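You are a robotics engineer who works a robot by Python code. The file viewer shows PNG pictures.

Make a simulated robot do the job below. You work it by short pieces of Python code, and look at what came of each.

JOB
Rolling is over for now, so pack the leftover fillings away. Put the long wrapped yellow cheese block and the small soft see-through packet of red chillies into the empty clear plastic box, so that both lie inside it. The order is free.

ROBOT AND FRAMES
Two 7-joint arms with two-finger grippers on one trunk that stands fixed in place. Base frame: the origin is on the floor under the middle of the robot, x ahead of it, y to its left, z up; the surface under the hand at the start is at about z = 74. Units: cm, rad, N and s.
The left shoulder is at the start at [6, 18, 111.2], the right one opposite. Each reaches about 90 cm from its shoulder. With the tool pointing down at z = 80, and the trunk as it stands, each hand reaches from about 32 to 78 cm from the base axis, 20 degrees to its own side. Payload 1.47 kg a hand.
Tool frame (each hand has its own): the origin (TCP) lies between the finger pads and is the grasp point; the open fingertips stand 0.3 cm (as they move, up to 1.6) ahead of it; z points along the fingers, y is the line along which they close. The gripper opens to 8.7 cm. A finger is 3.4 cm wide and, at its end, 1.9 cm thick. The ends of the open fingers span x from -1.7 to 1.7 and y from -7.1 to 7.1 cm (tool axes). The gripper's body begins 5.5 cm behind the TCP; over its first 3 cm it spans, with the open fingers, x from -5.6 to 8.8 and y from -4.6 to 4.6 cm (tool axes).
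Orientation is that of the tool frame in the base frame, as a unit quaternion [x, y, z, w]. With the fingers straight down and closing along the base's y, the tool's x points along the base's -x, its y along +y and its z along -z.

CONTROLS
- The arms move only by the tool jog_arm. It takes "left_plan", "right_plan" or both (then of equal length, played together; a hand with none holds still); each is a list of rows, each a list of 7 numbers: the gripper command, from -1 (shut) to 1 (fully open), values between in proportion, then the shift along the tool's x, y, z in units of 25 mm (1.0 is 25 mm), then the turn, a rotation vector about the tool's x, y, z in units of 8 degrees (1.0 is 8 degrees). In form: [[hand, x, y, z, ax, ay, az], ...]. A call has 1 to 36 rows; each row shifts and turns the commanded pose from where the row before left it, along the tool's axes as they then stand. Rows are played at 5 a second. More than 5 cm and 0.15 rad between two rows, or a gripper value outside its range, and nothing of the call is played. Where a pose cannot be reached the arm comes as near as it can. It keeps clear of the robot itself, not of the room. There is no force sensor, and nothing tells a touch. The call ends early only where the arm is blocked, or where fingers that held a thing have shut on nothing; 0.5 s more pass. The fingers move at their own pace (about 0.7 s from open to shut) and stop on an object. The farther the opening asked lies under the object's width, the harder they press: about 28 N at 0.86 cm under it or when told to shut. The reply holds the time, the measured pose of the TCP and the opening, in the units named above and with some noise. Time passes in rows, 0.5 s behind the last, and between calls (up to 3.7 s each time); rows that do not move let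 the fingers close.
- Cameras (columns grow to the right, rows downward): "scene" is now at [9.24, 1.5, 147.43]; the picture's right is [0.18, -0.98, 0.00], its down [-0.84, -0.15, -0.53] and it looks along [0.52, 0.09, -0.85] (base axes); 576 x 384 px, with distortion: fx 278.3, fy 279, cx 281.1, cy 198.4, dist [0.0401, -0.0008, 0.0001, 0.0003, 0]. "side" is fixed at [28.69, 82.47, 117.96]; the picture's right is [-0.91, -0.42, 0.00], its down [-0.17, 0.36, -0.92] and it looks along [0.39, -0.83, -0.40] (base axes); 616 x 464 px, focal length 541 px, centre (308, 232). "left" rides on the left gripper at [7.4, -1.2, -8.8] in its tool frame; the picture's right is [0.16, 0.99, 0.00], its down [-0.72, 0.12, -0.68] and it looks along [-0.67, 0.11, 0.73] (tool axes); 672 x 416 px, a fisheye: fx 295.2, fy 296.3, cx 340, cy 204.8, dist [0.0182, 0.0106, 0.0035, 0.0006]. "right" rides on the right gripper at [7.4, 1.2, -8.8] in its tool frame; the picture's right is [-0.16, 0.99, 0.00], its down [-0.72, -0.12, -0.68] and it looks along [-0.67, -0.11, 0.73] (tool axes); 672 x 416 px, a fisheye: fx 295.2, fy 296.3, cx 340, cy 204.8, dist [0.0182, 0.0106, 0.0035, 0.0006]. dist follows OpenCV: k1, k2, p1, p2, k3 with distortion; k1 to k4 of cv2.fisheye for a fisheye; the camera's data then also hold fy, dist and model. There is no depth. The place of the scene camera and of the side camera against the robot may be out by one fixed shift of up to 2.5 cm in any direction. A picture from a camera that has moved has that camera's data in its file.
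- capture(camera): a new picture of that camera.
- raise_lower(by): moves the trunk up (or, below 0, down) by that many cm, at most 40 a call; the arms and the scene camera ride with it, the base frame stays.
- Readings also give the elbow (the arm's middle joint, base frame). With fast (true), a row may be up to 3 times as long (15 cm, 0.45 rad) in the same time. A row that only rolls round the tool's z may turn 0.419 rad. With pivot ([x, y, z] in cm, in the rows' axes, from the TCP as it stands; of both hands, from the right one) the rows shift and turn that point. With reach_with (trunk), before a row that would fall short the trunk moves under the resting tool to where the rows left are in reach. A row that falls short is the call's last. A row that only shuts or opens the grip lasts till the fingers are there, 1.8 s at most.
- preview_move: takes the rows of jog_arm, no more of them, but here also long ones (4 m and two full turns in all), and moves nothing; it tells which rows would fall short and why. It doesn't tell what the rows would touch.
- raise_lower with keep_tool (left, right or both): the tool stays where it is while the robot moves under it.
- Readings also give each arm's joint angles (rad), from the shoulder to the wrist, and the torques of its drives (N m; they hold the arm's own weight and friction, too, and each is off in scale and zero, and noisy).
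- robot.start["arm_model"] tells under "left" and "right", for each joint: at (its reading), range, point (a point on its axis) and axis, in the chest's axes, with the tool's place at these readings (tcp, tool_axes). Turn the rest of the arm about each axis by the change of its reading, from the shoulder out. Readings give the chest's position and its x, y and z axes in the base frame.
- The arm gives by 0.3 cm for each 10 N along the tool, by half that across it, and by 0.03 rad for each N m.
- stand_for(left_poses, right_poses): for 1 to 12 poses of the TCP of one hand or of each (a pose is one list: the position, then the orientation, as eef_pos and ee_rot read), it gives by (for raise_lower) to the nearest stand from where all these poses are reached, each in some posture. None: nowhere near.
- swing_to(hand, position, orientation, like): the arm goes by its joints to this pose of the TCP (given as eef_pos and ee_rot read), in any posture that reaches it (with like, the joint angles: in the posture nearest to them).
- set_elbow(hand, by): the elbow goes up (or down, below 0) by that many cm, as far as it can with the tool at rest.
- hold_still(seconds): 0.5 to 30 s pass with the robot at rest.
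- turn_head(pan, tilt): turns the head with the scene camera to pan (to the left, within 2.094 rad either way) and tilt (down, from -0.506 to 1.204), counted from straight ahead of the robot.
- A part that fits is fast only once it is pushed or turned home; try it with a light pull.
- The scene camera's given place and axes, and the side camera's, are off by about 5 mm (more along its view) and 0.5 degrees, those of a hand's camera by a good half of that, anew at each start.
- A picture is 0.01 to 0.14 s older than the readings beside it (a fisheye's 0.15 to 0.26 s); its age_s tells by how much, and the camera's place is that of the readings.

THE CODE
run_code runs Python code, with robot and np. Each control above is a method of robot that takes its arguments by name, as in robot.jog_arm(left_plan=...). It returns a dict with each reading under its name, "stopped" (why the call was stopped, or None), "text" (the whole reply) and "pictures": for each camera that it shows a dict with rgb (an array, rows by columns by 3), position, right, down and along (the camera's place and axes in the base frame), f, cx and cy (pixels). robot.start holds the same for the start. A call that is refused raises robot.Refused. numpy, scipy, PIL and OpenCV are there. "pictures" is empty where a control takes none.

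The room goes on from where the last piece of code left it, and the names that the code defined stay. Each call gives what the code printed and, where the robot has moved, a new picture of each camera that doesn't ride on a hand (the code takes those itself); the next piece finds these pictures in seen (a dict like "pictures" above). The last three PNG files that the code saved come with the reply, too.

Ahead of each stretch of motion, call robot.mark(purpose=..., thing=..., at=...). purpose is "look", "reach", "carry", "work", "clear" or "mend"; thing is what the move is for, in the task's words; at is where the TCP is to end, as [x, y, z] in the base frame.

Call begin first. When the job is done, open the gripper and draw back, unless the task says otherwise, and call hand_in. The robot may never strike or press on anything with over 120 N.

Request:
begin()

```text
The code runs in /workdir/runs/start0.
time: 0.0
left_eef_pos: [53.48, 35.57, 102.13]
left_ee_rot: [0.0, 1.0, 0.0, 0.0]
left_finger_gap: 8.66
left_joint angles: [0.185, 0.454, -0.112, 1.703, -0.365, 0.918, -0.068]
left_joint torques: [-5.41, -18.48, 3.51, -6.49, 0.08, -0.04, -0.03]
left_elbow: [24.6, 32.3, 139.07]
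right_eef_pos: [55.21, -15.36, 103.24]
right_ee_rot: [-0.001, 1.0, 0.0, 0.001]
right_finger_gap: 8.69
right_joint angles: [-0.159, 0.541, -0.04, 1.759, -0.412, 0.929, 0.386]
right_joint torques: [-6.31, -16.01, 3.54, -7.6, 0.06, 0.1, 0.07]
right_elbow: [27.65, -24.82, 139.8]
trunk travel left (down, up): [-11.1, 11.9]
chest position: [3.06, -0.03, 111.12]
chest axes: [[1.0, 0.0004, 0.0], [-0.0004, 1.0, 0.0], [0.0, 0.0, 1.0]]
head pan, tilt: [0.18, 1.014]
at 0 s; pictures: scene, side
```

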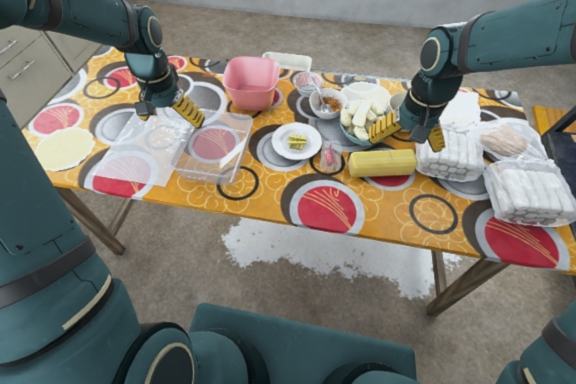

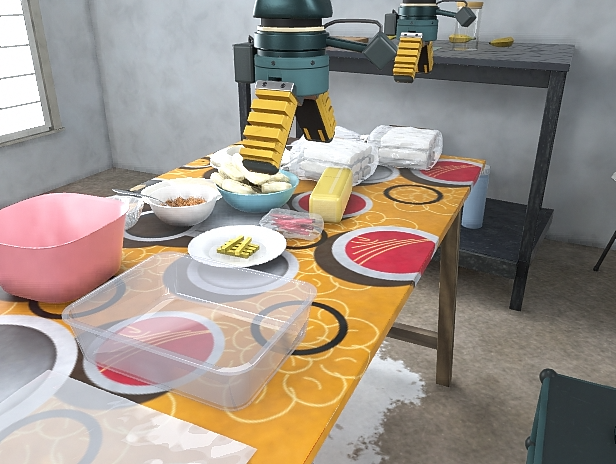

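```python
from PIL import Image
import cv2
print(robot.start.keys())
P={}
for c in ['scene','side','left','right']:
    r=robot.capture(camera=c)
    P[c]=r['pictures'][c]
    print(c,{k:v for k,v in P[c].items() if k!='rgb'})
def save(im,name,box=None,s=2):
    I=Image.fromarray(im['rgb'] if isinstance(im,dict) else im)
    if box: I=I.crop(box)
    I=I.resize((int(I.width*s),int(I.height*s)),Image.BICUBIC)
    I.save(name)
save(P['scene'],'a.png',(150,80,450,240),5)
save(P['left'],'b.png')
save(P['right'],'c.png')
print(robot.start['arm_model'])
```

```text
dict_keys(['stopped', 'text', 'time', 'left_eef_pos', 'left_ee_rot', 'left_finger_gap', 'left_joint angles', 'left_joint torques', 'left_elbow', 'right_eef_pos', 'right_ee_rot', 'right_finger_gap', 'right_joint angles', 'right_joint torques', 'right_elbow', 'trunk travel left (down, up)', 'chest position', 'chest axes', 'head pan, tilt', 'pictures', 'arm_model'])
scene {'position': array([  9.24,   1.5 , 147.43]), 'right': array([ 0.1794, -0.9838,  0.    ]), 'down': array([-0.8355, -0.1524, -0.5279]), 'along': array([ 0.5193,  0.0947, -0.8493]), 'f': 278.3, 'cx': 281.1, 'cy': 198.4, 'fy': 279.0, 'dist': array([ 0.0401, -0.0008,  0.0001,  0.0003,  0.    ]), 'model': 'radial', 'age_s': 0.109}
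side {'position': array([ 28.69,  82.47, 117.96]), 'right': array([-0.9054, -0.4246,  0.    ]), 'down': array([-0.1704,  0.3634, -0.9159]), 'along': array([ 0.3889, -0.8292, -0.4014]), 'f': 540.9, 'cx': 308.0, 'cy': 232.0, 'age_s': 0.135}
left {'position': array([ 46.24,  34.45, 111.12]), 'right': array([-0.1574,  0.9875, -0.0014]), 'down': array([0.7226, 0.1162, 0.6815]), 'along': array([ 0.6731,  0.1062, -0.7319]), 'f': 295.2, 'cx': 340.0, 'cy': 204.8, 'fy': 296.3, 'dist': array([0.0182, 0.0106, 0.0035, 0.0006]), 'model': 'fisheye', 'age_s': 0.225}
right {'position': array([ 47.74, -14.15, 112.13]), 'right': array([1.562e-01, 9.878e-01, 9.000e-04]), 'down': array([ 0.7229, -0.1149,  0.6814]), 'along': array([ 0.6731, -0.1058, -0.7319]), 'f': 295.2, 'cx': 340.0, 'cy': 204.8, 'fy': 296.3, 'dist': array([0.0182, 0.0106, 0.0035, 0.0006]), 'model': 'fisheye', 'age_s': 0.194}
{'left': {'at': [0.18431, 0.45448, -0.11083, 1.70362, -0.36425, 0.91839, -0.06824], 'range': [[-2.25147, 2.25147], [-1.46608, 2.05949], [-2.56563, 2.56563], [0.03491, 2.56563], [-2.86234, 2.86234], [-2.00713, 2.00713], [-3.00197, 3.00197]], 'point': [[3.0, 12.29, -15.56], [3.0, 17.97, 0.0], [7.71, 22.16, 8.92], [21.93, 32.33, 27.83], [32.48, 34.4, 24.09], [50.6, 35.65, 10.22], [50.6, 35.65, 3.22]], 'axis': [[0.0, 0.3429, 0.9394], [-0.1833, 0.9235, -0.3371], [-0.4315, -0.3837, -0.8165], [-0.2799, 0.9173, -0.2831], [-0.7929, -0.0546, 0.607], [-0.0686, 0.9976, 0.0], [-0.0001, 0.0, 1.0]], 'slides': [False, False, False, False, False, False, False], 'tcp': [50.6, 35.65, -9.02], 'tool_axes': [[-1.0, -0.0004, -0.0001], [-0.0004, 1.0, 0.0], [0.0001, 0.0, -1.0]]}, 'right': {'at': [-0.15848, 0.54053, -0.04067, 1.75912, -0.41172, 0.92921, 0.38572], 'range': [[-2.25147, 2.25147], [-1.46608, 2.05949], [-2.56563, 2.56563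], [0.03491, 2.56563], [-2.86234, 2.86234], [-2.00713, 2.00713], [-3.00197, 3.00197]], 'point': [[3.0, -12.29, -15.56], [3.0, -17.97, 0.0], [8.55, -20.35, 9.1], [24.7, -24.9, 28.64], [35.15, -22.27, 24.96], [52.11, -15.38, 11.29], [52.11, -15.38, 4.29]], 'axis': [[0.0, 0.3429, -0.9394], [-0.1578, 0.9276, 0.3386], [0.5082, -0.2178, 0.8333], [-0.1232, 0.9392, 0.3206], [0.7422, 0.3017, -0.5984], [-0.3765, 0.9264, 0.0], [0.0, 0.0, -1.0]], 'slides': [False, False, False, False, False, False, False], 'tcp': [52.11, -15.38, -7.95], 'tool_axes': [[-1.0, -0.0004, 0.0], [-0.0004, 1.0, 0.0], [0.0, 0.0, -1.0]]}}
at 0 s; pictures: a.png, b.png, c.png
```

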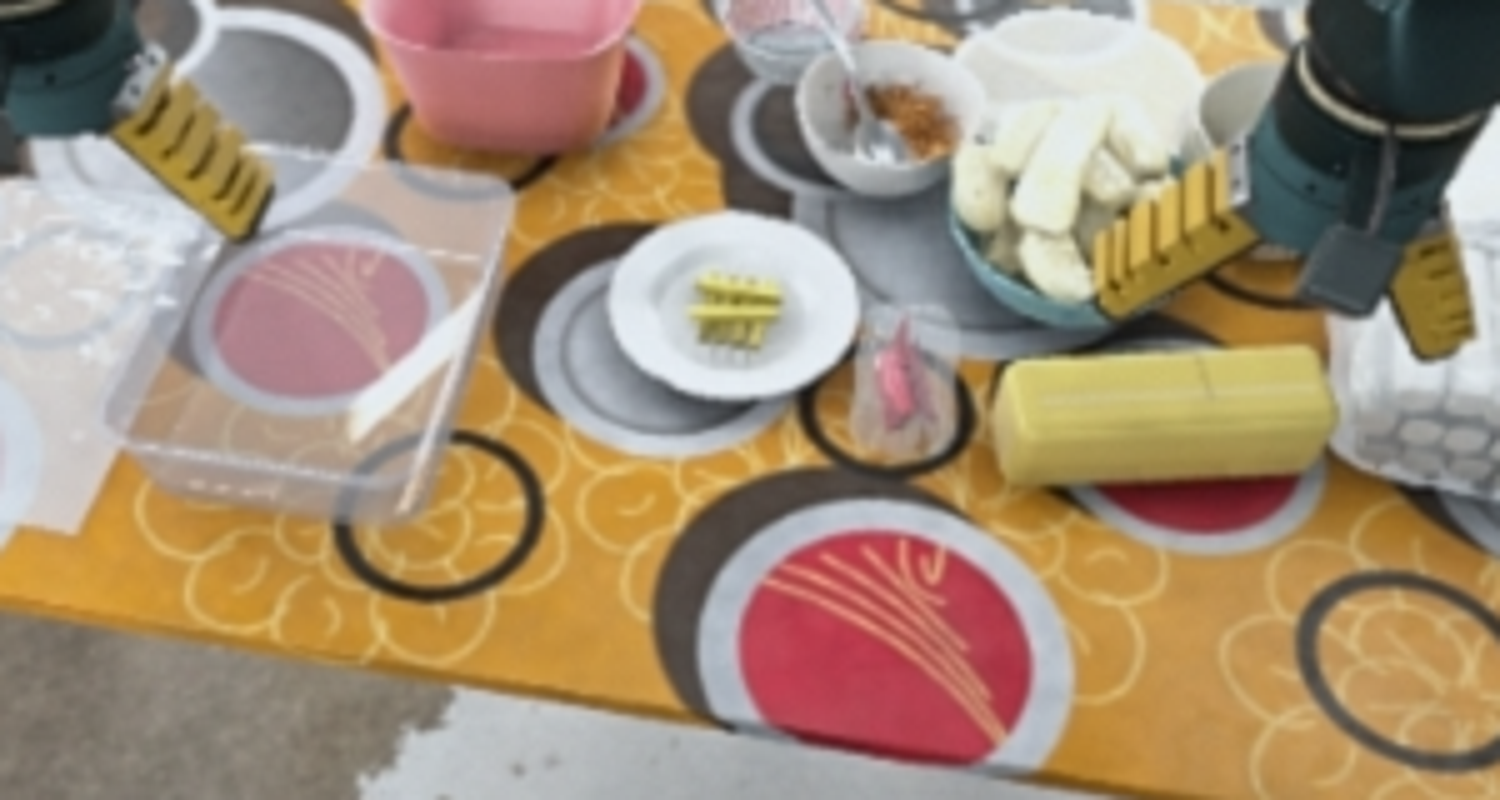

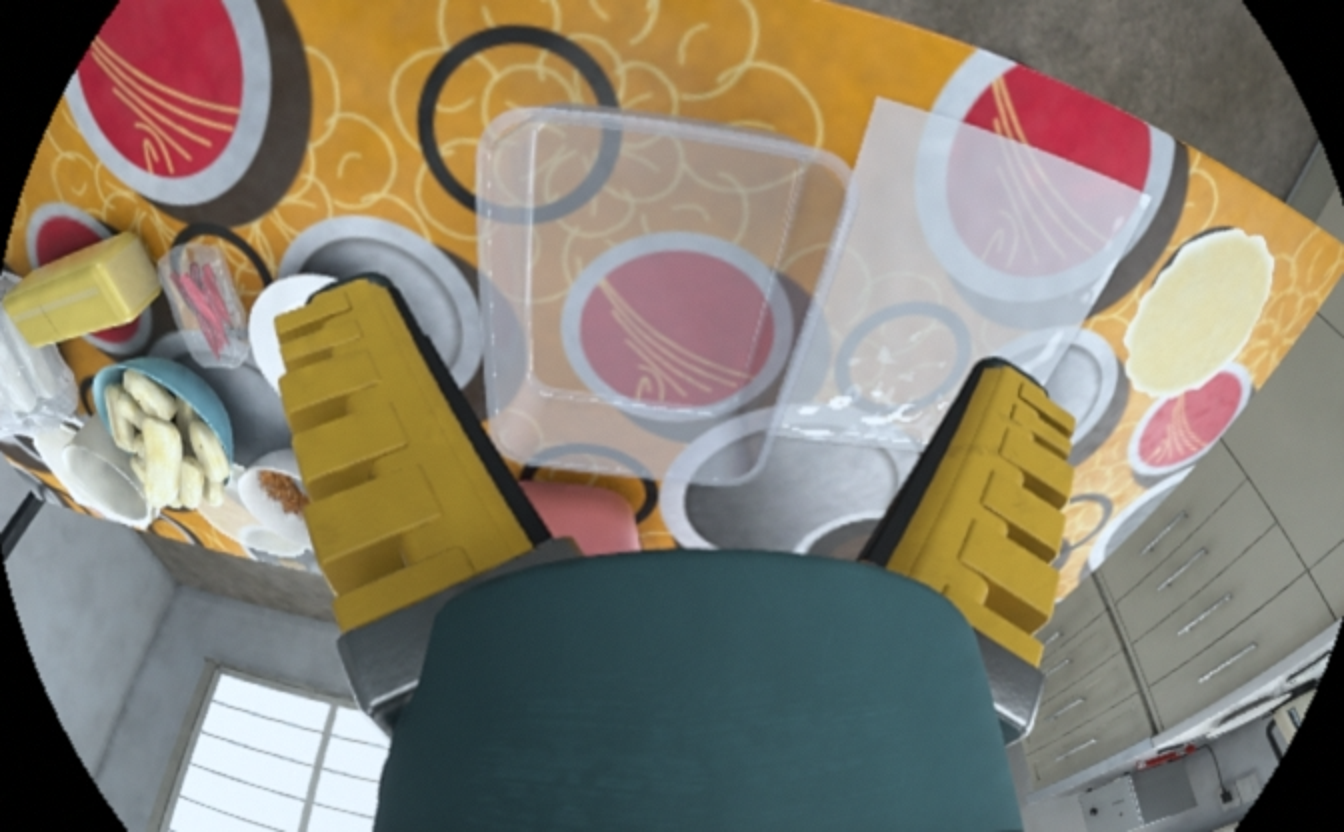

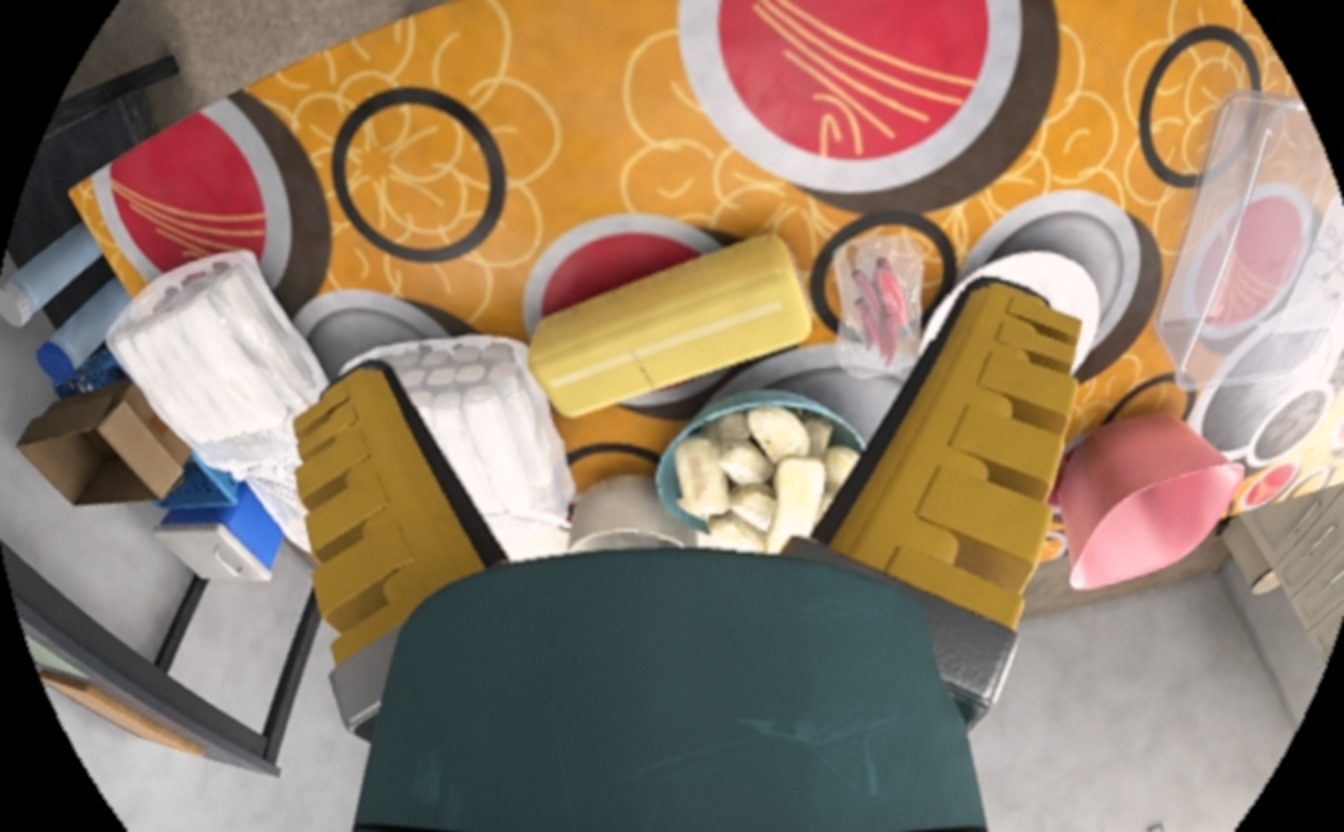

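```python
from scipy.spatial.transform import Rotation as R
def proj(cam,X):
    X=np.asarray(X,float); d=X-cam['position']
    x=d@cam['right']; y=d@cam['down']; z=d@cam['along']
    fy=cam.get('fy',cam['f']); m=cam.get('model')
    if m=='fisheye':
        r=np.hypot(x,y); th=np.arctan2(r,z); k=cam['dist']
        td=th*(1+k[0]*th**2+k[1]*th**4+k[2]*th**6+k[3]*th**8)
        s=td/np.maximum(r,1e-9); u=x*s; v=y*s
    else:
        u=x/z; v=y/z
        if m=='radial':
            k1,k2,p1,p2,k3=cam['dist']; r2=u*u+v*v; g=1+k1*r2+k2*r2**2+k3*r2**3
            u,v=u*g+2*p1*u*v+p2*(r2+2*u*u), v*g+p1*(r2+2*v*v)+2*p2*u*v
    return np.stack([cam['cx']+cam['f']*u,cam['cy']+fy*v],-1)
def ray(cam,px):
    fy=cam.get('fy',cam['f']); m=cam.get('model')
    u=(px[0]-cam['cx'])/cam['f']; v=(px[1]-cam['cy'])/fy
    if m=='fisheye':
        td=np.hypot(u,v); th=td; k=cam['dist']
        for _ in range(30): th=td/(1+k[0]*th**2+k[1]*th**4+k[2]*th**6+k[3]*th**8)
        d=np.array([u/td*np.sin(th),v/td*np.sin(th),np.cos(th)])
    else:
        if m=='radial':
            u0,v0=u,v;k1,k2,p1,p2,k3=cam['dist']
            for _ in range(30):
                r2=u*u+v*v; g=1+k1*r2+k2*r2**2+k3*r2**3
                u,v=(u0-2*p1*u*v-p2*(r2+2*u*u))/g,(v0-p1*(r2+2*v*v)-2*p2*u*v)/g
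        d=np.array([u,v,1.])
    D=d[0]*cam['right']+d[1]*cam['down']+d[2]*cam['along']
    return D/np.linalg.norm(D)
def onz(cam,px,z):
    d=ray(cam,px); return cam['position']+d*(z-cam['position'][2])/d[2]
def tri(*obs):
    A=np.zeros((3,3));b=np.zeros(3)
    for c,p in obs:
        d=ray(c,p);M=np.eye(3)-np.outer(d,d);A+=M;b+=M@c['position']
    X=np.linalg.solve(A,b)
    return X,[float(np.linalg.norm(proj(c,X)-p)) for c,p in obs]
def ortho(cam,z,x0=35,x1=85,y0=-35,y1=55,s=14,grid=True):
    xs=x1-np.arange(int((x1-x0)*s))/s; ys=y1-np.arange(int((y1-y0)*s))/s
    X,Y=np.meshgrid(xs,ys,indexing='ij')
    uv=proj(cam,np.stack([X,Y,np.full_like(X,z)],-1)).astype(np.float32)
    im=cv2.remap(np.ascontiguousarray(cam['rgb']),uv[...,0],uv[...,1],cv2.INTER_CUBIC)
    if grid:
        for x in range(int(np.ceil(x0/5))*5,int(x1)+1,5):
            for y in range(int(np.ceil(y0/5))*5,int(y1)+1,5):
                p=(int((y1-y)*s),int((x1-x)*s)); cv2.drawMarker(im,p,(0,0,255),0,7,1)
                if x%10==0 and y%10==0: cv2.putText(im,f'{x},{y}',(p[0]+3,p[1]-3),0,0.35,(0,0,200),1)
    return im
for c,n in [('scene','a'),('left','b'),('right','c')]:
    Image.fromarray(ortho(P[c],74)).save(n+'.png')
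```

```text
at 0 s; pictures: a.png, b.png, c.png
```

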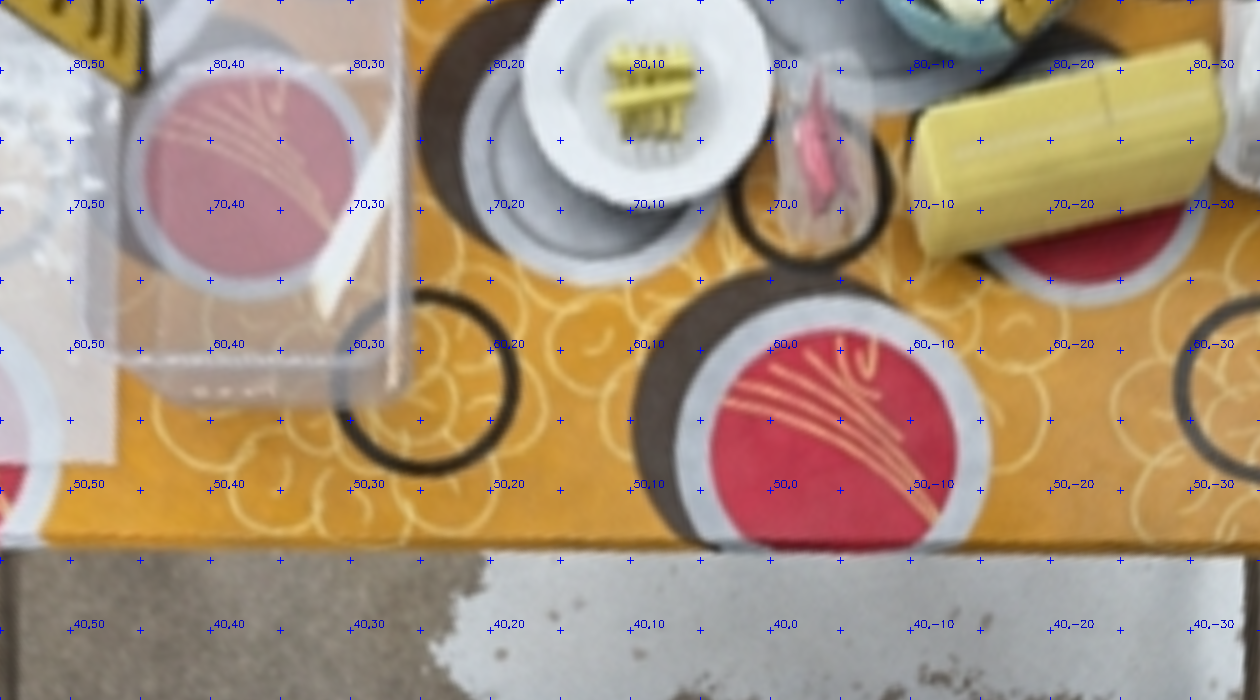

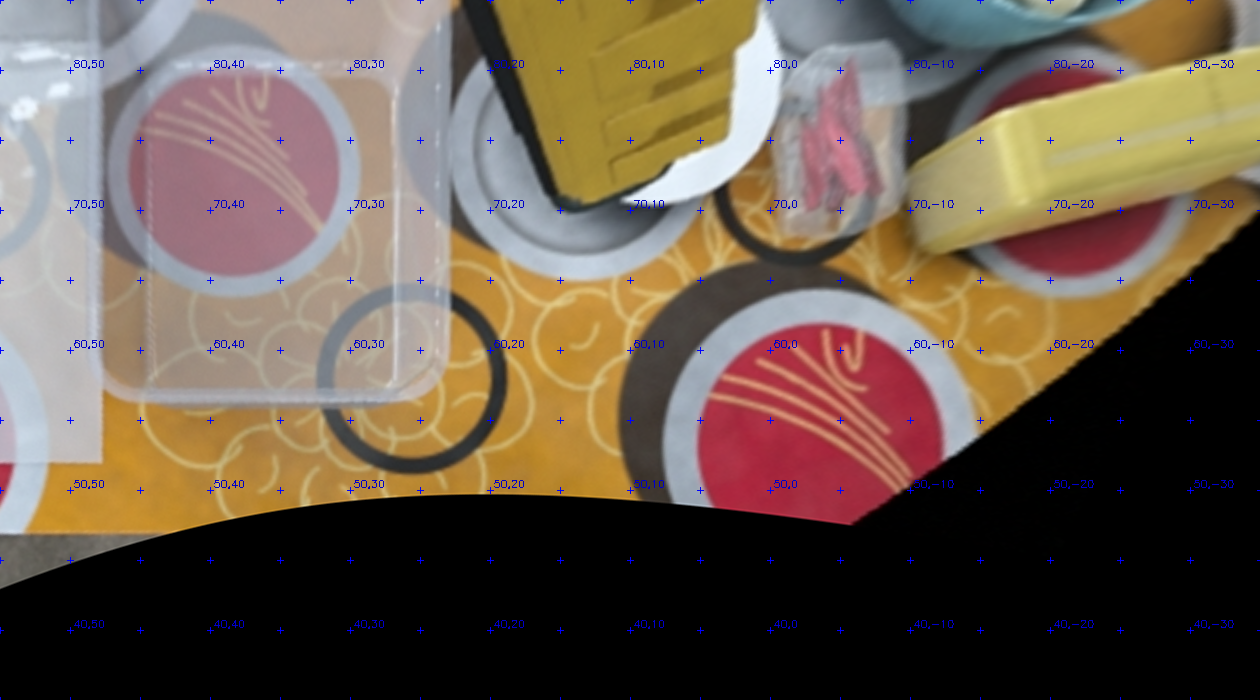

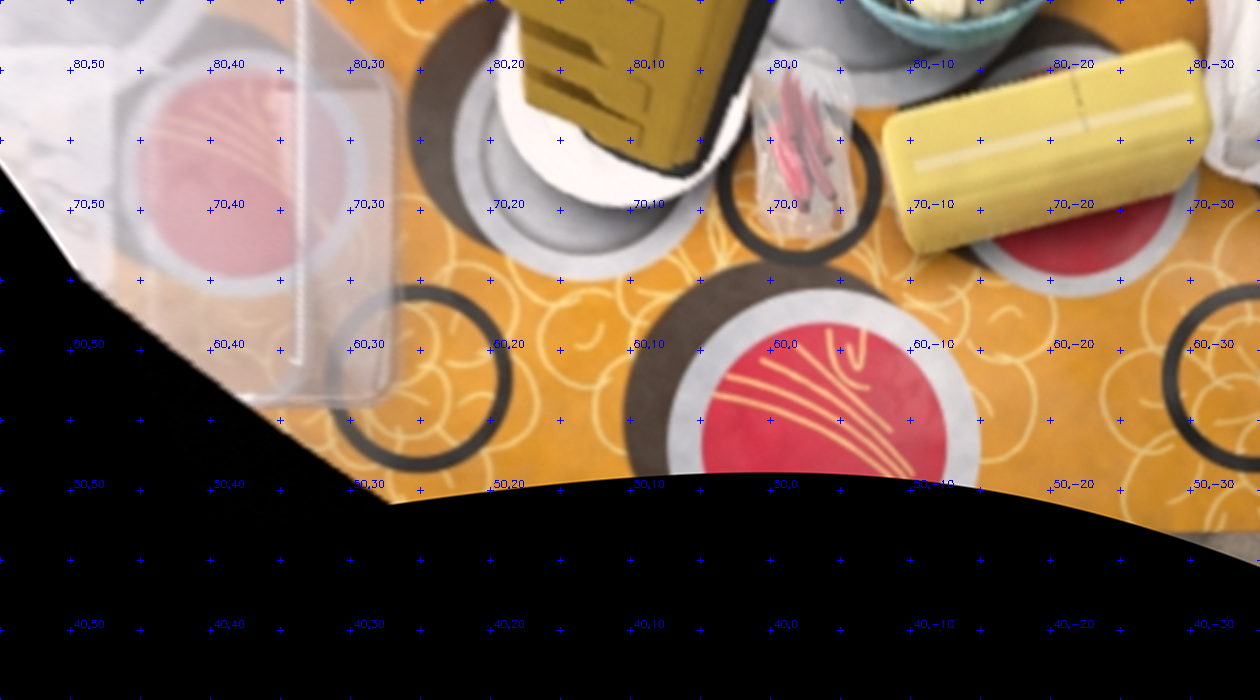

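```python
save(P['side'],'a.png',(40,140,400,420),4)
save(P['right'],'b.png',(250,100,490,230),6)
save(P['left'],'c.png',(0,90,160,210),8)
```

```text
at 0 s; pictures: a.png, b.png, c.png
```

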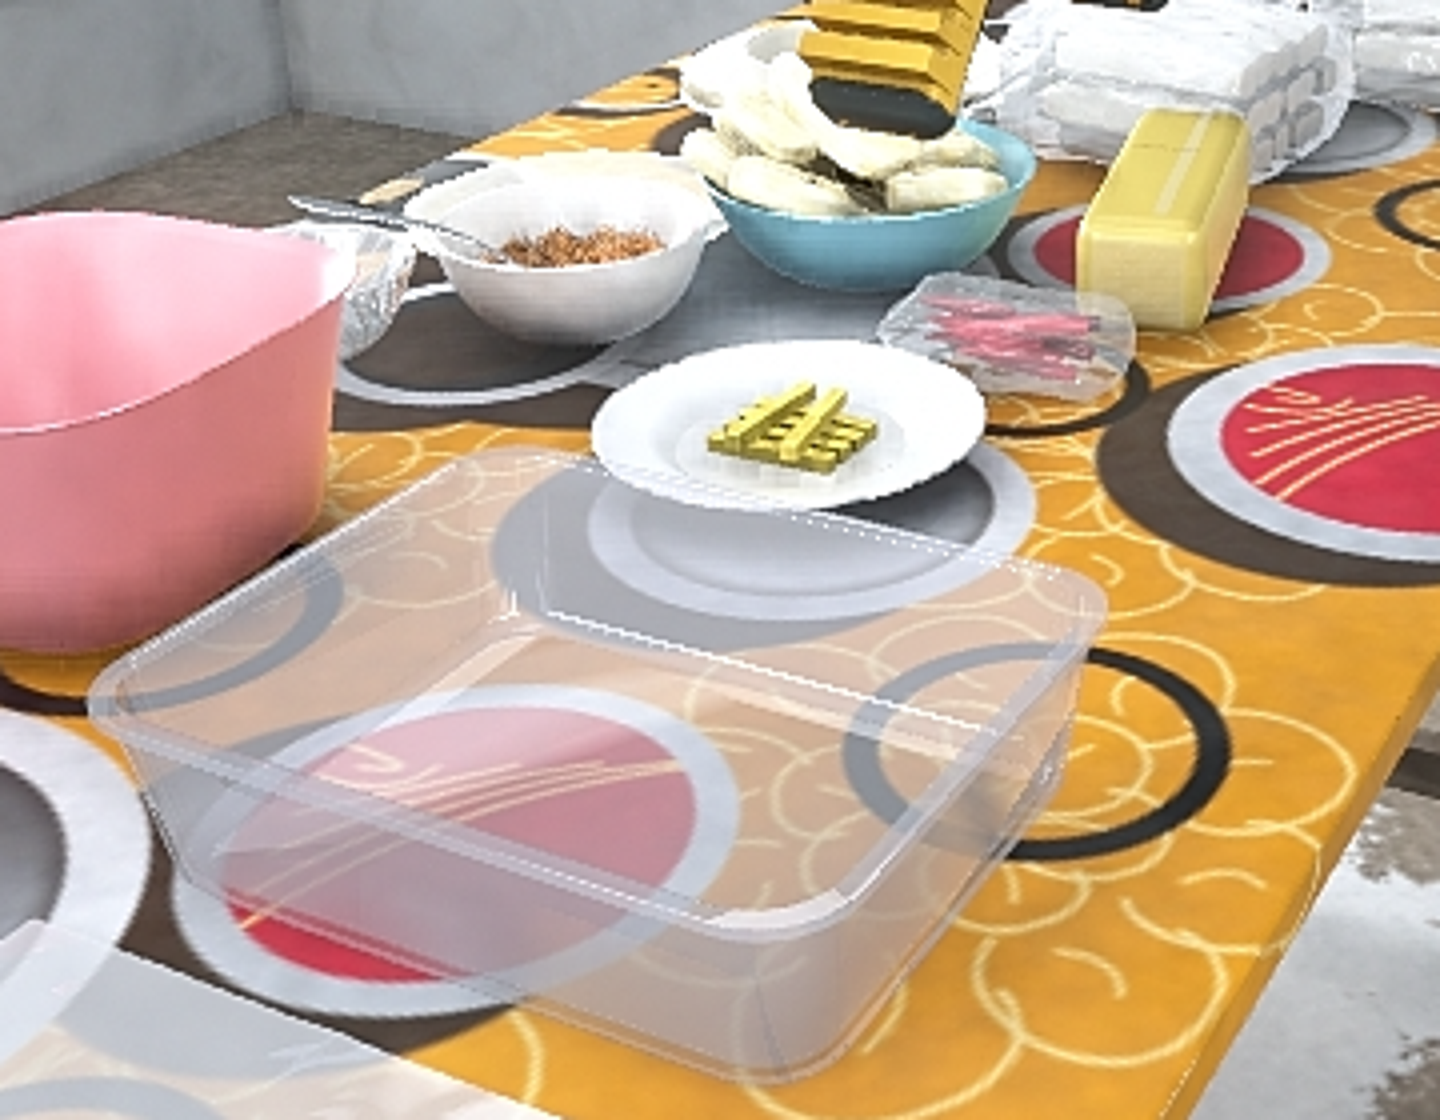

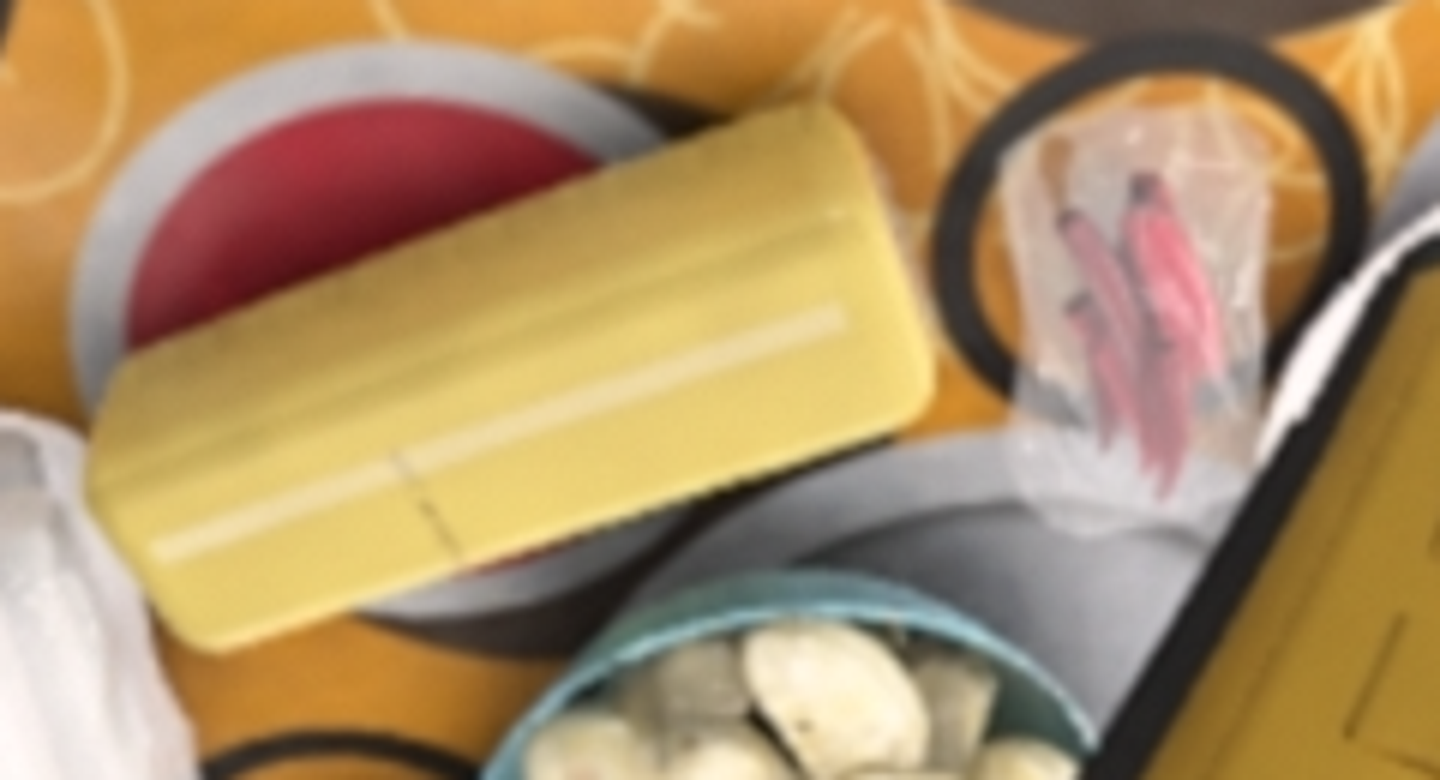

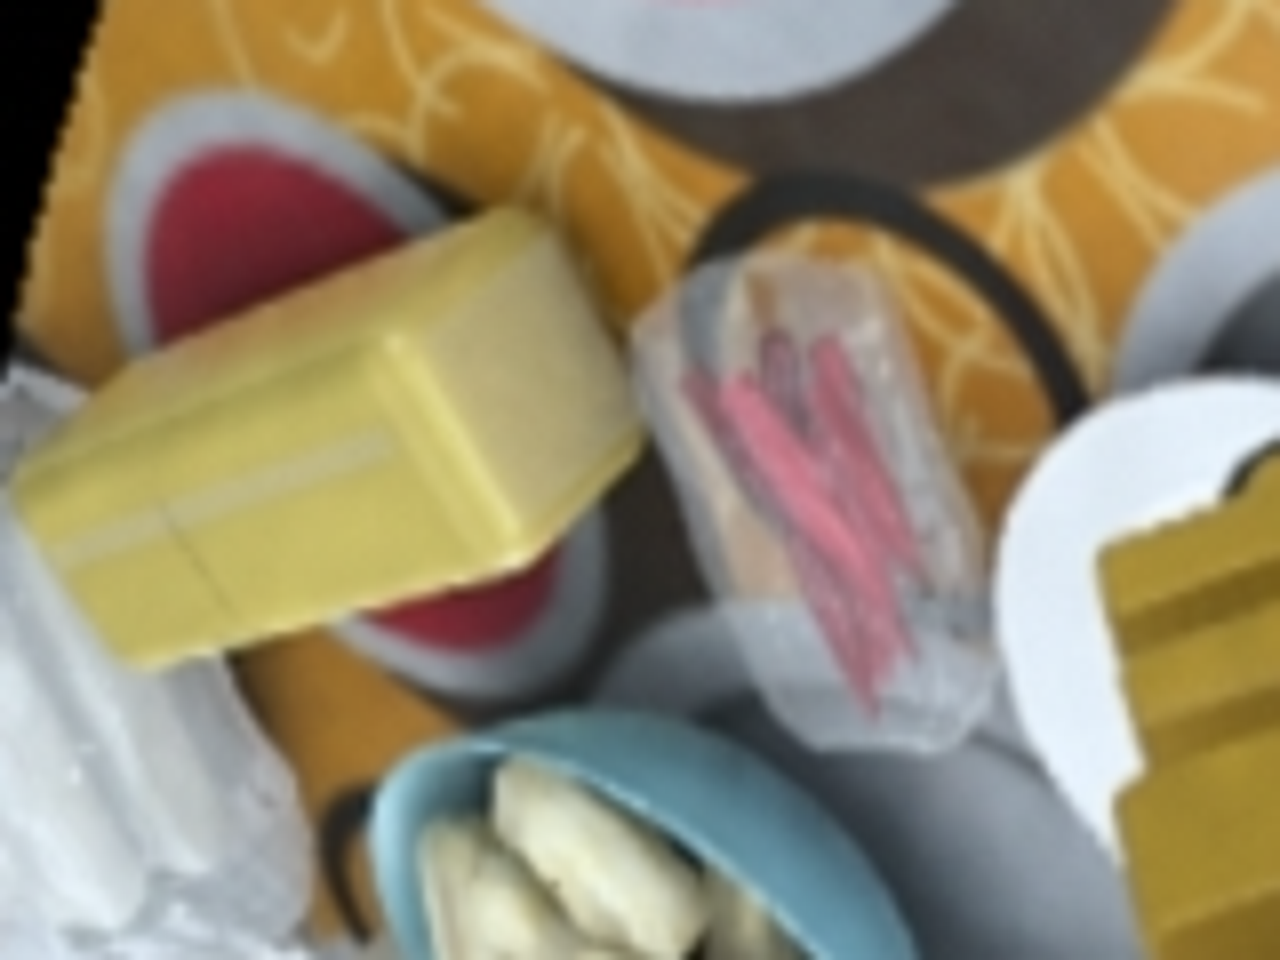

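```python
def pr(p,box,s): return np.array([box[0]+p[0]/s-0.5+0.5/s*0,box[1]+p[1]/s-0.5])
Rr=lambda p:(P['right'],pr(p,(250,100),6)); Ll=lambda p:(P['left'],pr(p,(0,90),8)); Sd=lambda p:(P['side'],pr(p,(40,140),4)); Sc=lambda p:(P['scene'],pr(p,(150,80),5))
print('stripe end',tri(Rr((843,315)),Ll((388,441))))
print('stripe cross',tri(Rr((402,465)),Ll((170,513))))
print('tick end',tri(Rr((462,556)),Ll((237,616))))
print('chilli tip',tri(Rr((1163,498)),Ll((874,718))))
print('chilli stem',tri(Rr((1145,185)),Ll((735,378))))
Image.fromarray(ortho(P['side'],73.8,x0=45,x1=95)).save('a.png')
Image.fromarray(ortho(P['left'],80,x0=45,x1=95,y0=15,y1=60,s=20)).save('b.png')
Image.fromarray(ortho(P['right'],80,x0=45,x1=95,y0=-40,y1=50,s=14)).save('c.png')
```

```text
stripe end (array([ 68.99141593, -10.95001307,  80.15917197]), [0.016240934240290817, 0.03046715908050382])
stripe cross (array([ 71.5486093 , -21.15614878,  80.04385194]), [0.39124913138064205, 0.25781813406926446])
tick end (array([ 74.37911045, -20.28811462,  80.14331207]), [0.2905222187337088, 0.1895299214570783])
chilli tip (array([77.90273787, -2.35883745, 77.05876388]), [0.38991207153924407, 0.3684943136217471])
chilli stem (array([69.01590407, -3.16040947, 76.60486335]), [2.396341156085463, 2.087013444483221])
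at 0 s; pictures: a.png, b.png, c.png
```

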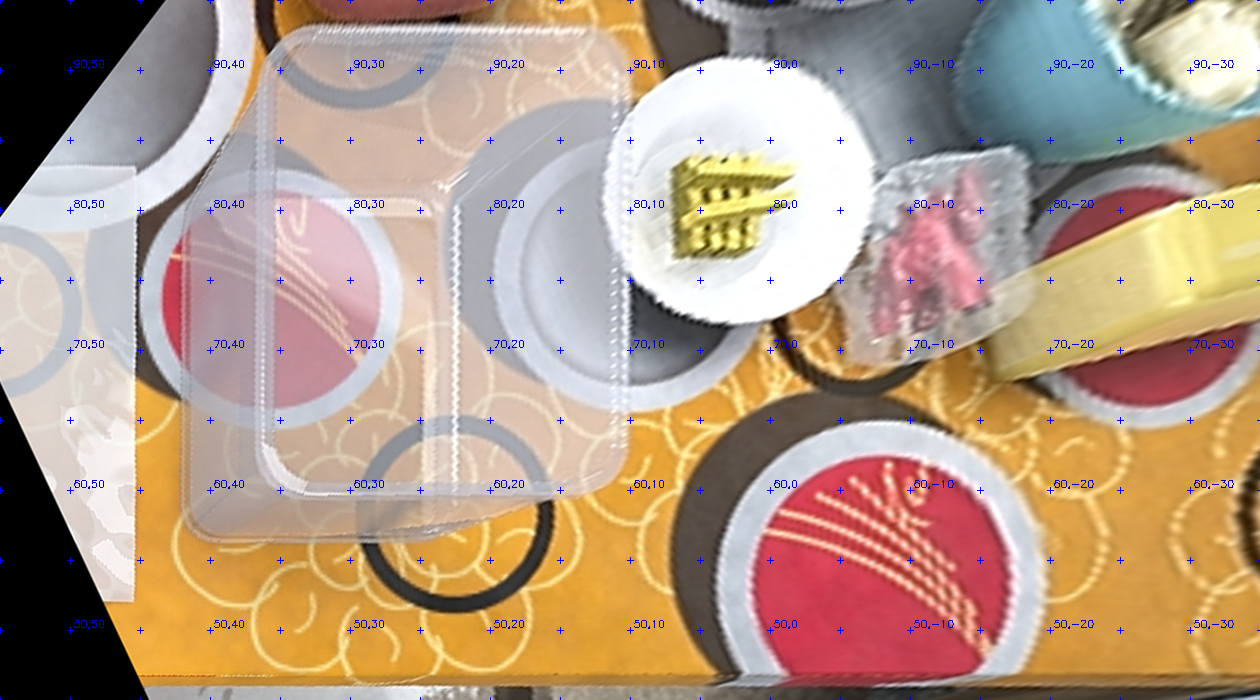

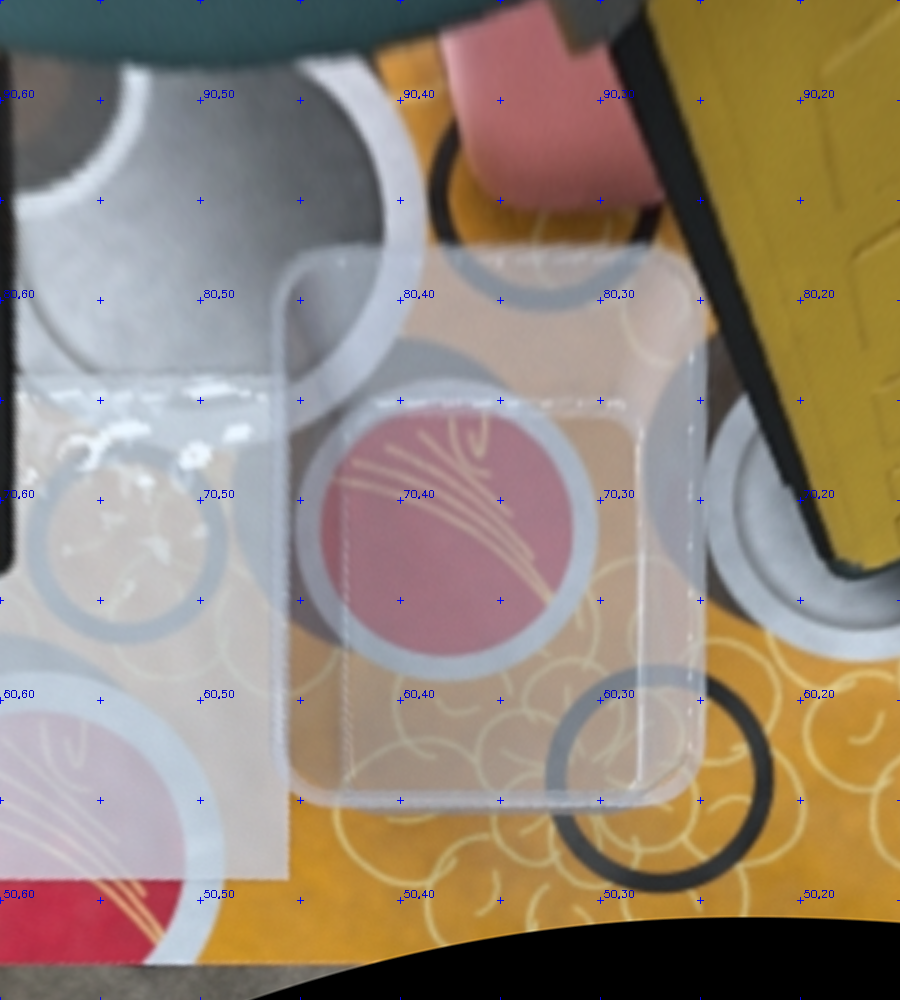

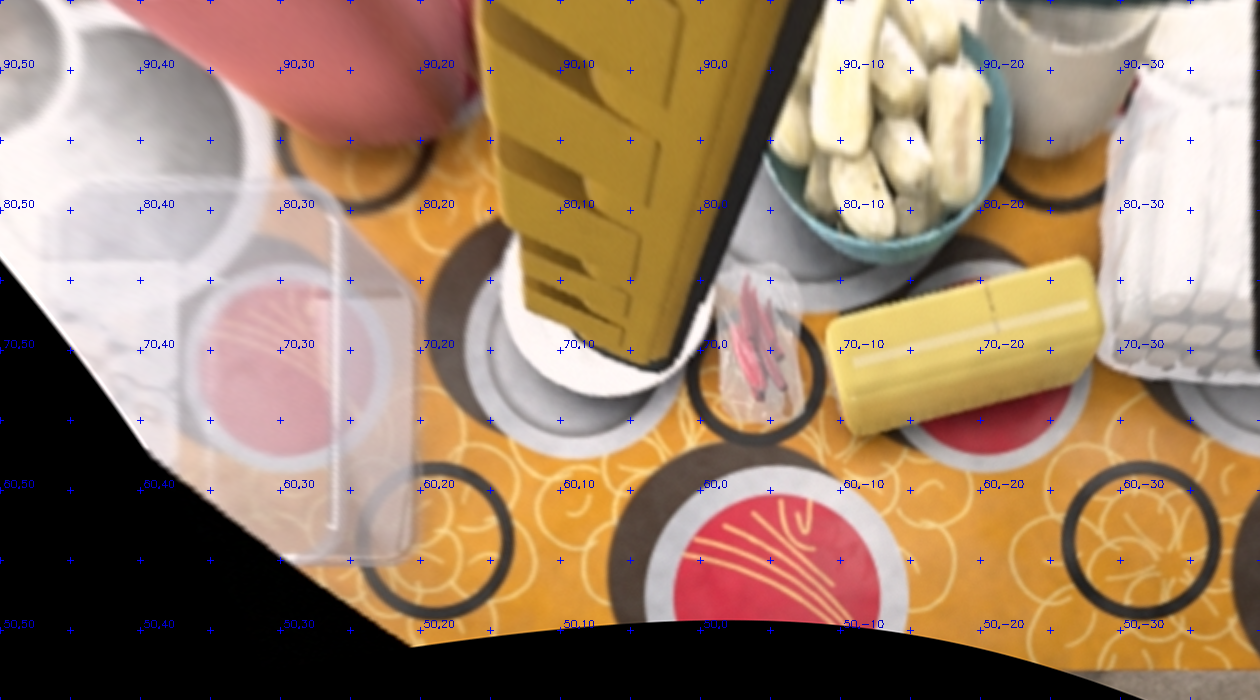

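```python
st=robot.start
def toolcam(cam,pos,q):
    Rm=R.from_quat(q).as_matrix(); c=dict(cam)
    c['position']=Rm.T@(cam['position']-np.array(pos))
    for k in ['right','down','along']: c[k]=Rm.T@cam[k]
    return c
tc=toolcam(P['left'],st['left_eef_pos'],st['left_ee_rot'])
print(tc['position'])
for p in [(550,540),(470,410),(388,283),(862,560),(920,465),(977,367)]:
    d=ray(tc,np.array(p)/2)
    print(p,[np.round(tc['position']+d*(x-tc['position'][0])/d[0],2) for x in (1.2,1.7)])
save(P['side'],'a.png',(210,0,490,190),5)
save(P['scene'],'b.png',(100,0,220,140),7)
def pose(center,yaw_deg,tilt_deg,s,z,camup=True):
    # u: horizontal direction from the object toward the wrist
    a=np.radians(yaw_deg);u=np.array([np.cos(a),np.sin(a),0]);t=np.radians(tilt_deg)
    zt=-(np.sin(t)*u+np.cos(t)*np.array([0,0,1.]))
    xt=np.cos(t)*u-np.sin(t)*np.array([0,0,1.])
    if camup: xt=-xt
    yt=np.cross(zt,xt)
    p=np.array([center[0],center[1],z])+s*u
    return list(p)+list(R.from_matrix(np.c_[xt,yt,zt]).as_quat())
for camup in (True,False):
  for tilt in (10,15,20,25,30):
    for s in (0,1.5,3):
        g=pose((70.9,-18.8),104,tilt,s,77.5,camup); l=list(g); l[2]+=10
        pl=pose((68.5,39),180,tilt,s,78,camup)
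        r=robot.stand_for(left_poses=[g,l,pl])
        print(camup,tilt,s,r['text'][:150].replace('\n',' '))
```

```text
[ 7.24 -1.12 -8.99]
(550, 540) [array([ 1.2 , -1.75, -5.  ]), array([ 1.7 , -1.7 , -5.33])]
(470, 410) [array([ 1.2 , -3.26, -2.96]), array([ 1.7 , -3.08, -3.46])]
(388, 283) [array([ 1.2 , -5.83,  0.15]), array([ 1.7 , -5.44, -0.6 ])]
(862, 560) [array([ 1.2 ,  2.27, -4.91]), array([ 1.7 ,  1.99, -5.25])]
(920, 465) [array([ 1.2 ,  3.72, -3.06]), array([ 1.7 ,  3.32, -3.55])]
(977, 367) [array([ 1.2 ,  6.15, -0.04]), array([ 1.7 ,  5.55, -0.78])]
True 10 0 by: None
True 10 1.5 by: None
True 10 3 by: None
True 15 0 by: None
True 15 1.5 by: None
True 15 3 by: None
True 20 0 by: None
True 20 1.5 by: None
True 20 3 by: None
True 25 0 by: None
True 25 1.5 by: None
True 25 3 by: None
True 30 0 by: None
True 30 1.5 by: None
True 30 3 by: None
False 10 0 by: None
False 10 1.5 by: None
False 10 3 by: None
False 15 0 by: None
False 15 1.5 by: None
False 15 3 by: None
False 20 0 by: None
False 20 1.5 by: None
False 20 3 by: None
False 25 0 by: None
False 25 1.5 by: None
False 25 3 by: None
False 30 0 by: None
False 30 1.5 by: None
False 30 3 by: None
at 0 s; pictures: scene, side, a.png, b.png
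```

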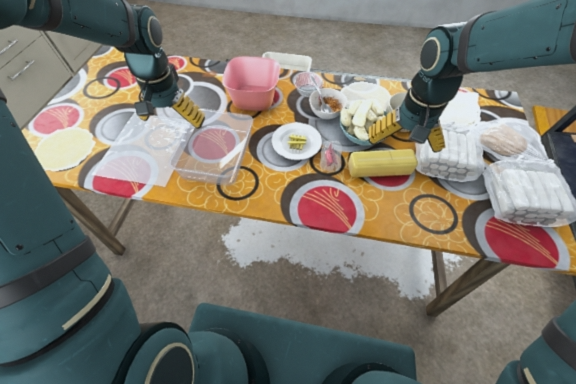

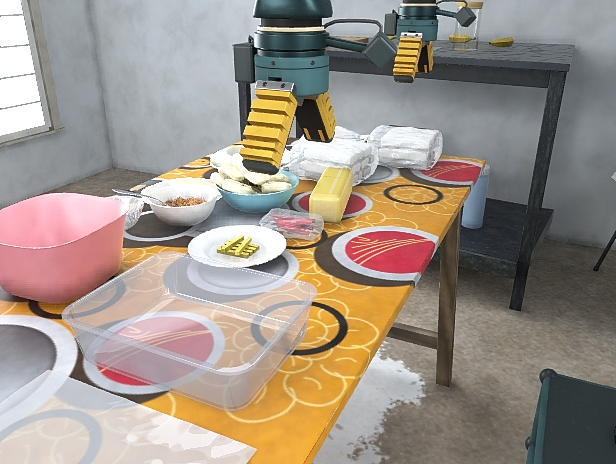

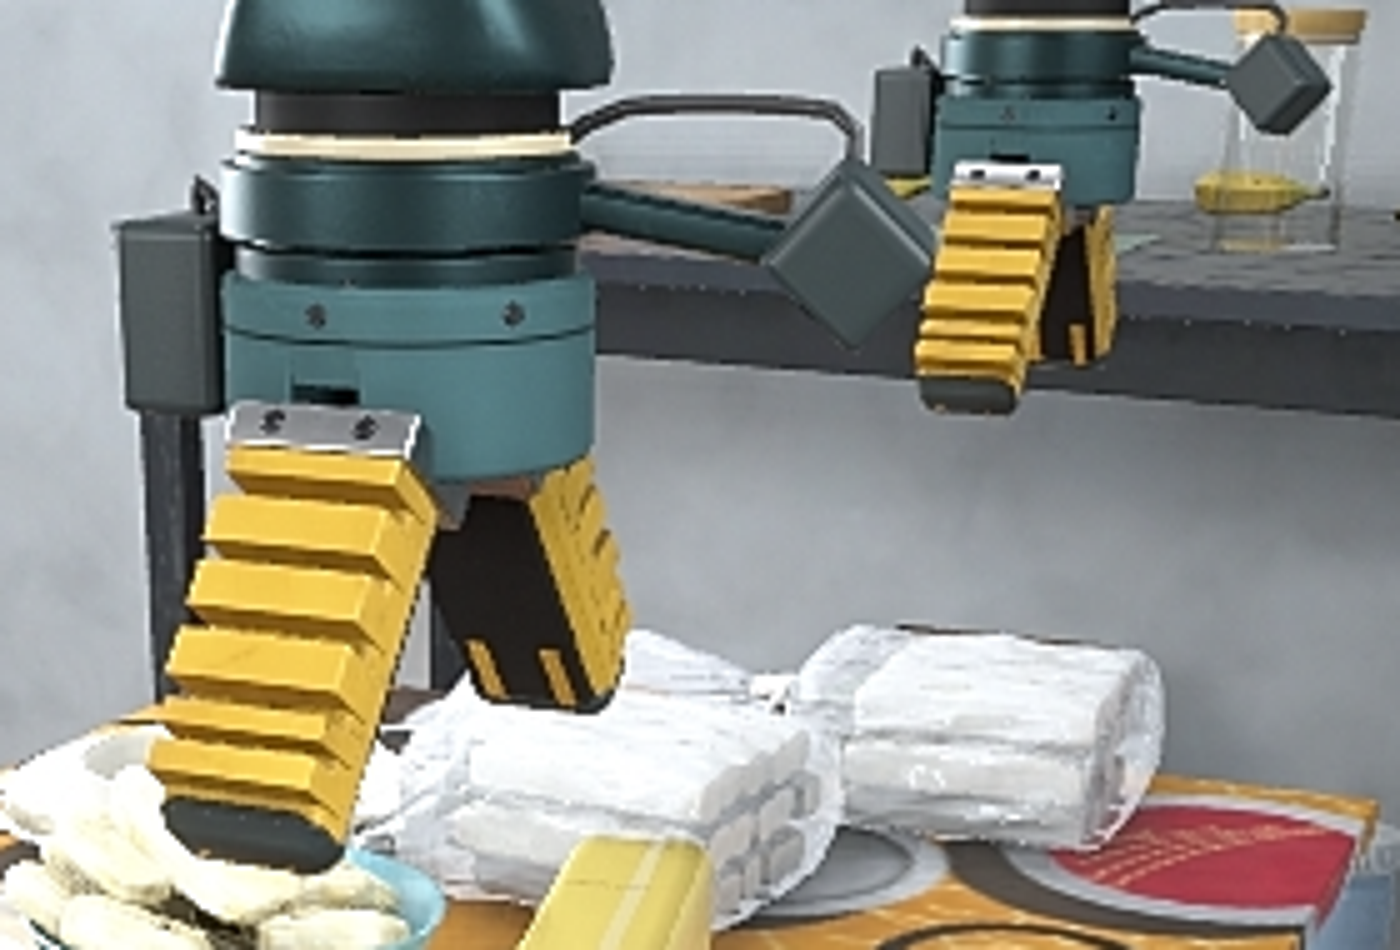

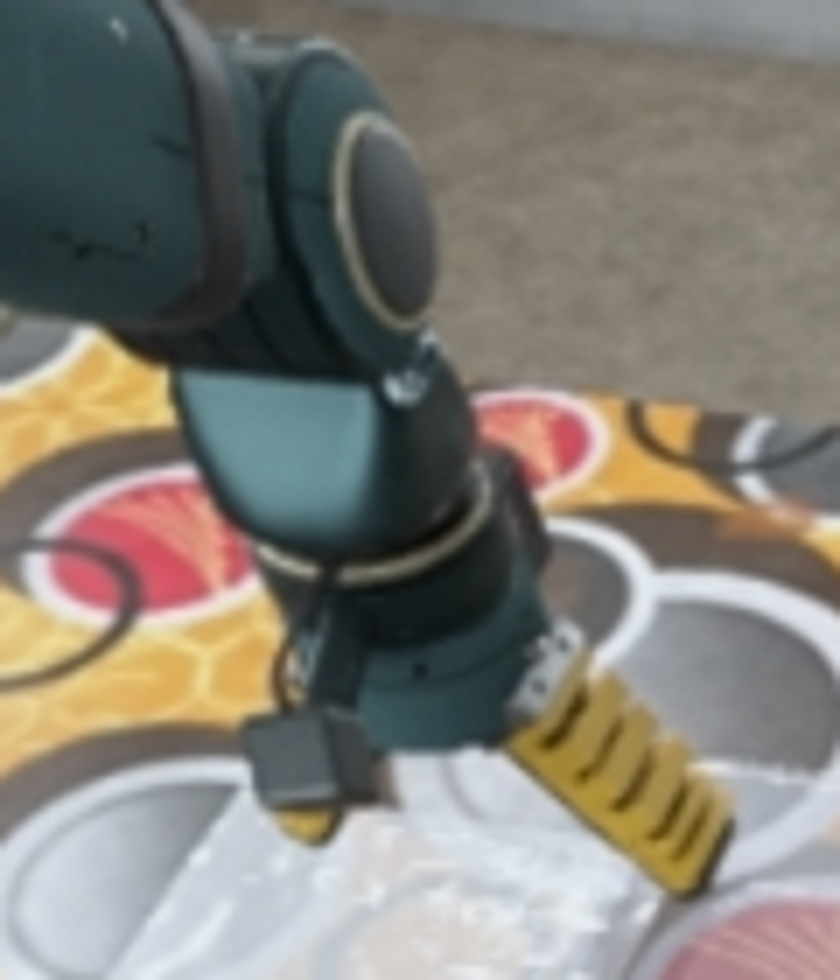

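```python
AM=st['arm_model']
def fk(h,q,chest=None):
    m=AM[h];T=np.eye(4);pts=[]
    for i in range(7):
        p=np.array(m['point'][i]);a=np.array(m['axis'][i]);a=a/np.linalg.norm(a)
        pts.append((T@np.r_[p,1])[:3])
        Rm=R.from_rotvec(a*(q[i]-m['at'][i])).as_matrix();A=np.eye(4);A[:3,:3]=Rm;A[:3,3]=p-Rm@p;T=T@A
    ch=np.array(st['chest position'] if chest is None else chest)
    return (T@np.r_[m['tcp'],1])[:3]+ch, T[:3,:3]@np.array(m['tool_axes']).T, np.array(pts)+ch
for e in (0.035,0.1,0.2,0.3,0.4,0.5,0.6,0.8):
    q=list(AM['left']['at']);q[3]=e;p,_,pts=fk('left',q);print(e,np.linalg.norm(pts[5]-pts[1]))
def wd(h,g,dz=0):
    w=np.array(g[:3])-19.24*R.from_quat(g[3:]).as_matrix()[:,2]
    return round(float(np.linalg.norm(w-np.array([6.06,17.94 if h=='left' else -18,111.12+dz]))),1)
for tilt in (25,30,35,40,45,50):
    for s in (0,1.5,3):
        g=pose((70.9,-18.8),104,tilt,s,78.5,True)
        print(tilt,s,wd('left',g),wd('left',g,-11),robot.stand_for(left_poses=[g])['text'])
for tilt in (0,20,30,40):
    g=pose((68.5,39),180,tilt,0,78.5,True);print('place',tilt,wd('left',g),robot.stand_for(left_poses=[g])['text'])
for h in ('left','right'):
    g=pose((73.5,-3),180,0,0,76,False);print('chilli',h,wd(h,g),robot.stand_for(**{h+'_poses':[g]})['text'])
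    g=pose((73.5,-3),180,15,0,76,False);print('chilli15',h,wd(h,g),robot.stand_for(**{h+'_poses':[g]})['text'])
for cu in (True,False):
    g=pose((70.9,-18.8),104,0,0,78.5,cu);print('R cheese',wd('right',g),robot.stand_for(right_poses=[g])['text'])
```

```text
0.035 70.12170821347577
0.1 70.28888265043541
0.2 70.40130635097759
0.3 70.33803869127324
0.4 70.09923855215396
0.5 69.68550564450713
0.6 69.09787908939457
0.8 67.40728281913972
25 0 70.8 69.3 by: None
25 1.5 69.9 68.4 by: None
25 3 69.0 67.5 by: None
30 0 70.1 68.4 by: None
30 1.5 69.2 67.5 by: None
30 3 68.4 66.6 by: -10.0
35 0 69.5 67.7 by: None
35 1.5 68.6 66.8 by: None
35 3 67.8 65.9 by: -10.0
40 0 69.0 67.0 by: None
40 1.5 68.1 66.1 by: -10.0
40 3 67.3 65.3 by: -10.0
45 0 68.6 66.4 by: -10.0
45 1.5 67.8 65.5 by: -10.0
45 3 67.0 64.7 by: -10.0
50 0 68.3 65.9 by: -10.0
50 1.5 67.5 65.1 by: -10.0
50 3 66.8 64.3 by: -10.0
place 0 67.2 by: -10.0
place 20 61.4 by: -10.0
place 30 59.1 by: -10.0
place 40 57.2 by: -10.0
chilli left 72.4 by: None
chilli15 left 67.9 by: -10.0
chilli right 70.9 by: None
chilli15 right 66.3 by: -10.0
R cheese 66.2 by: -10.0
R cheese 66.2 by: -10.0
at 0 s; pictures: scene, side
```

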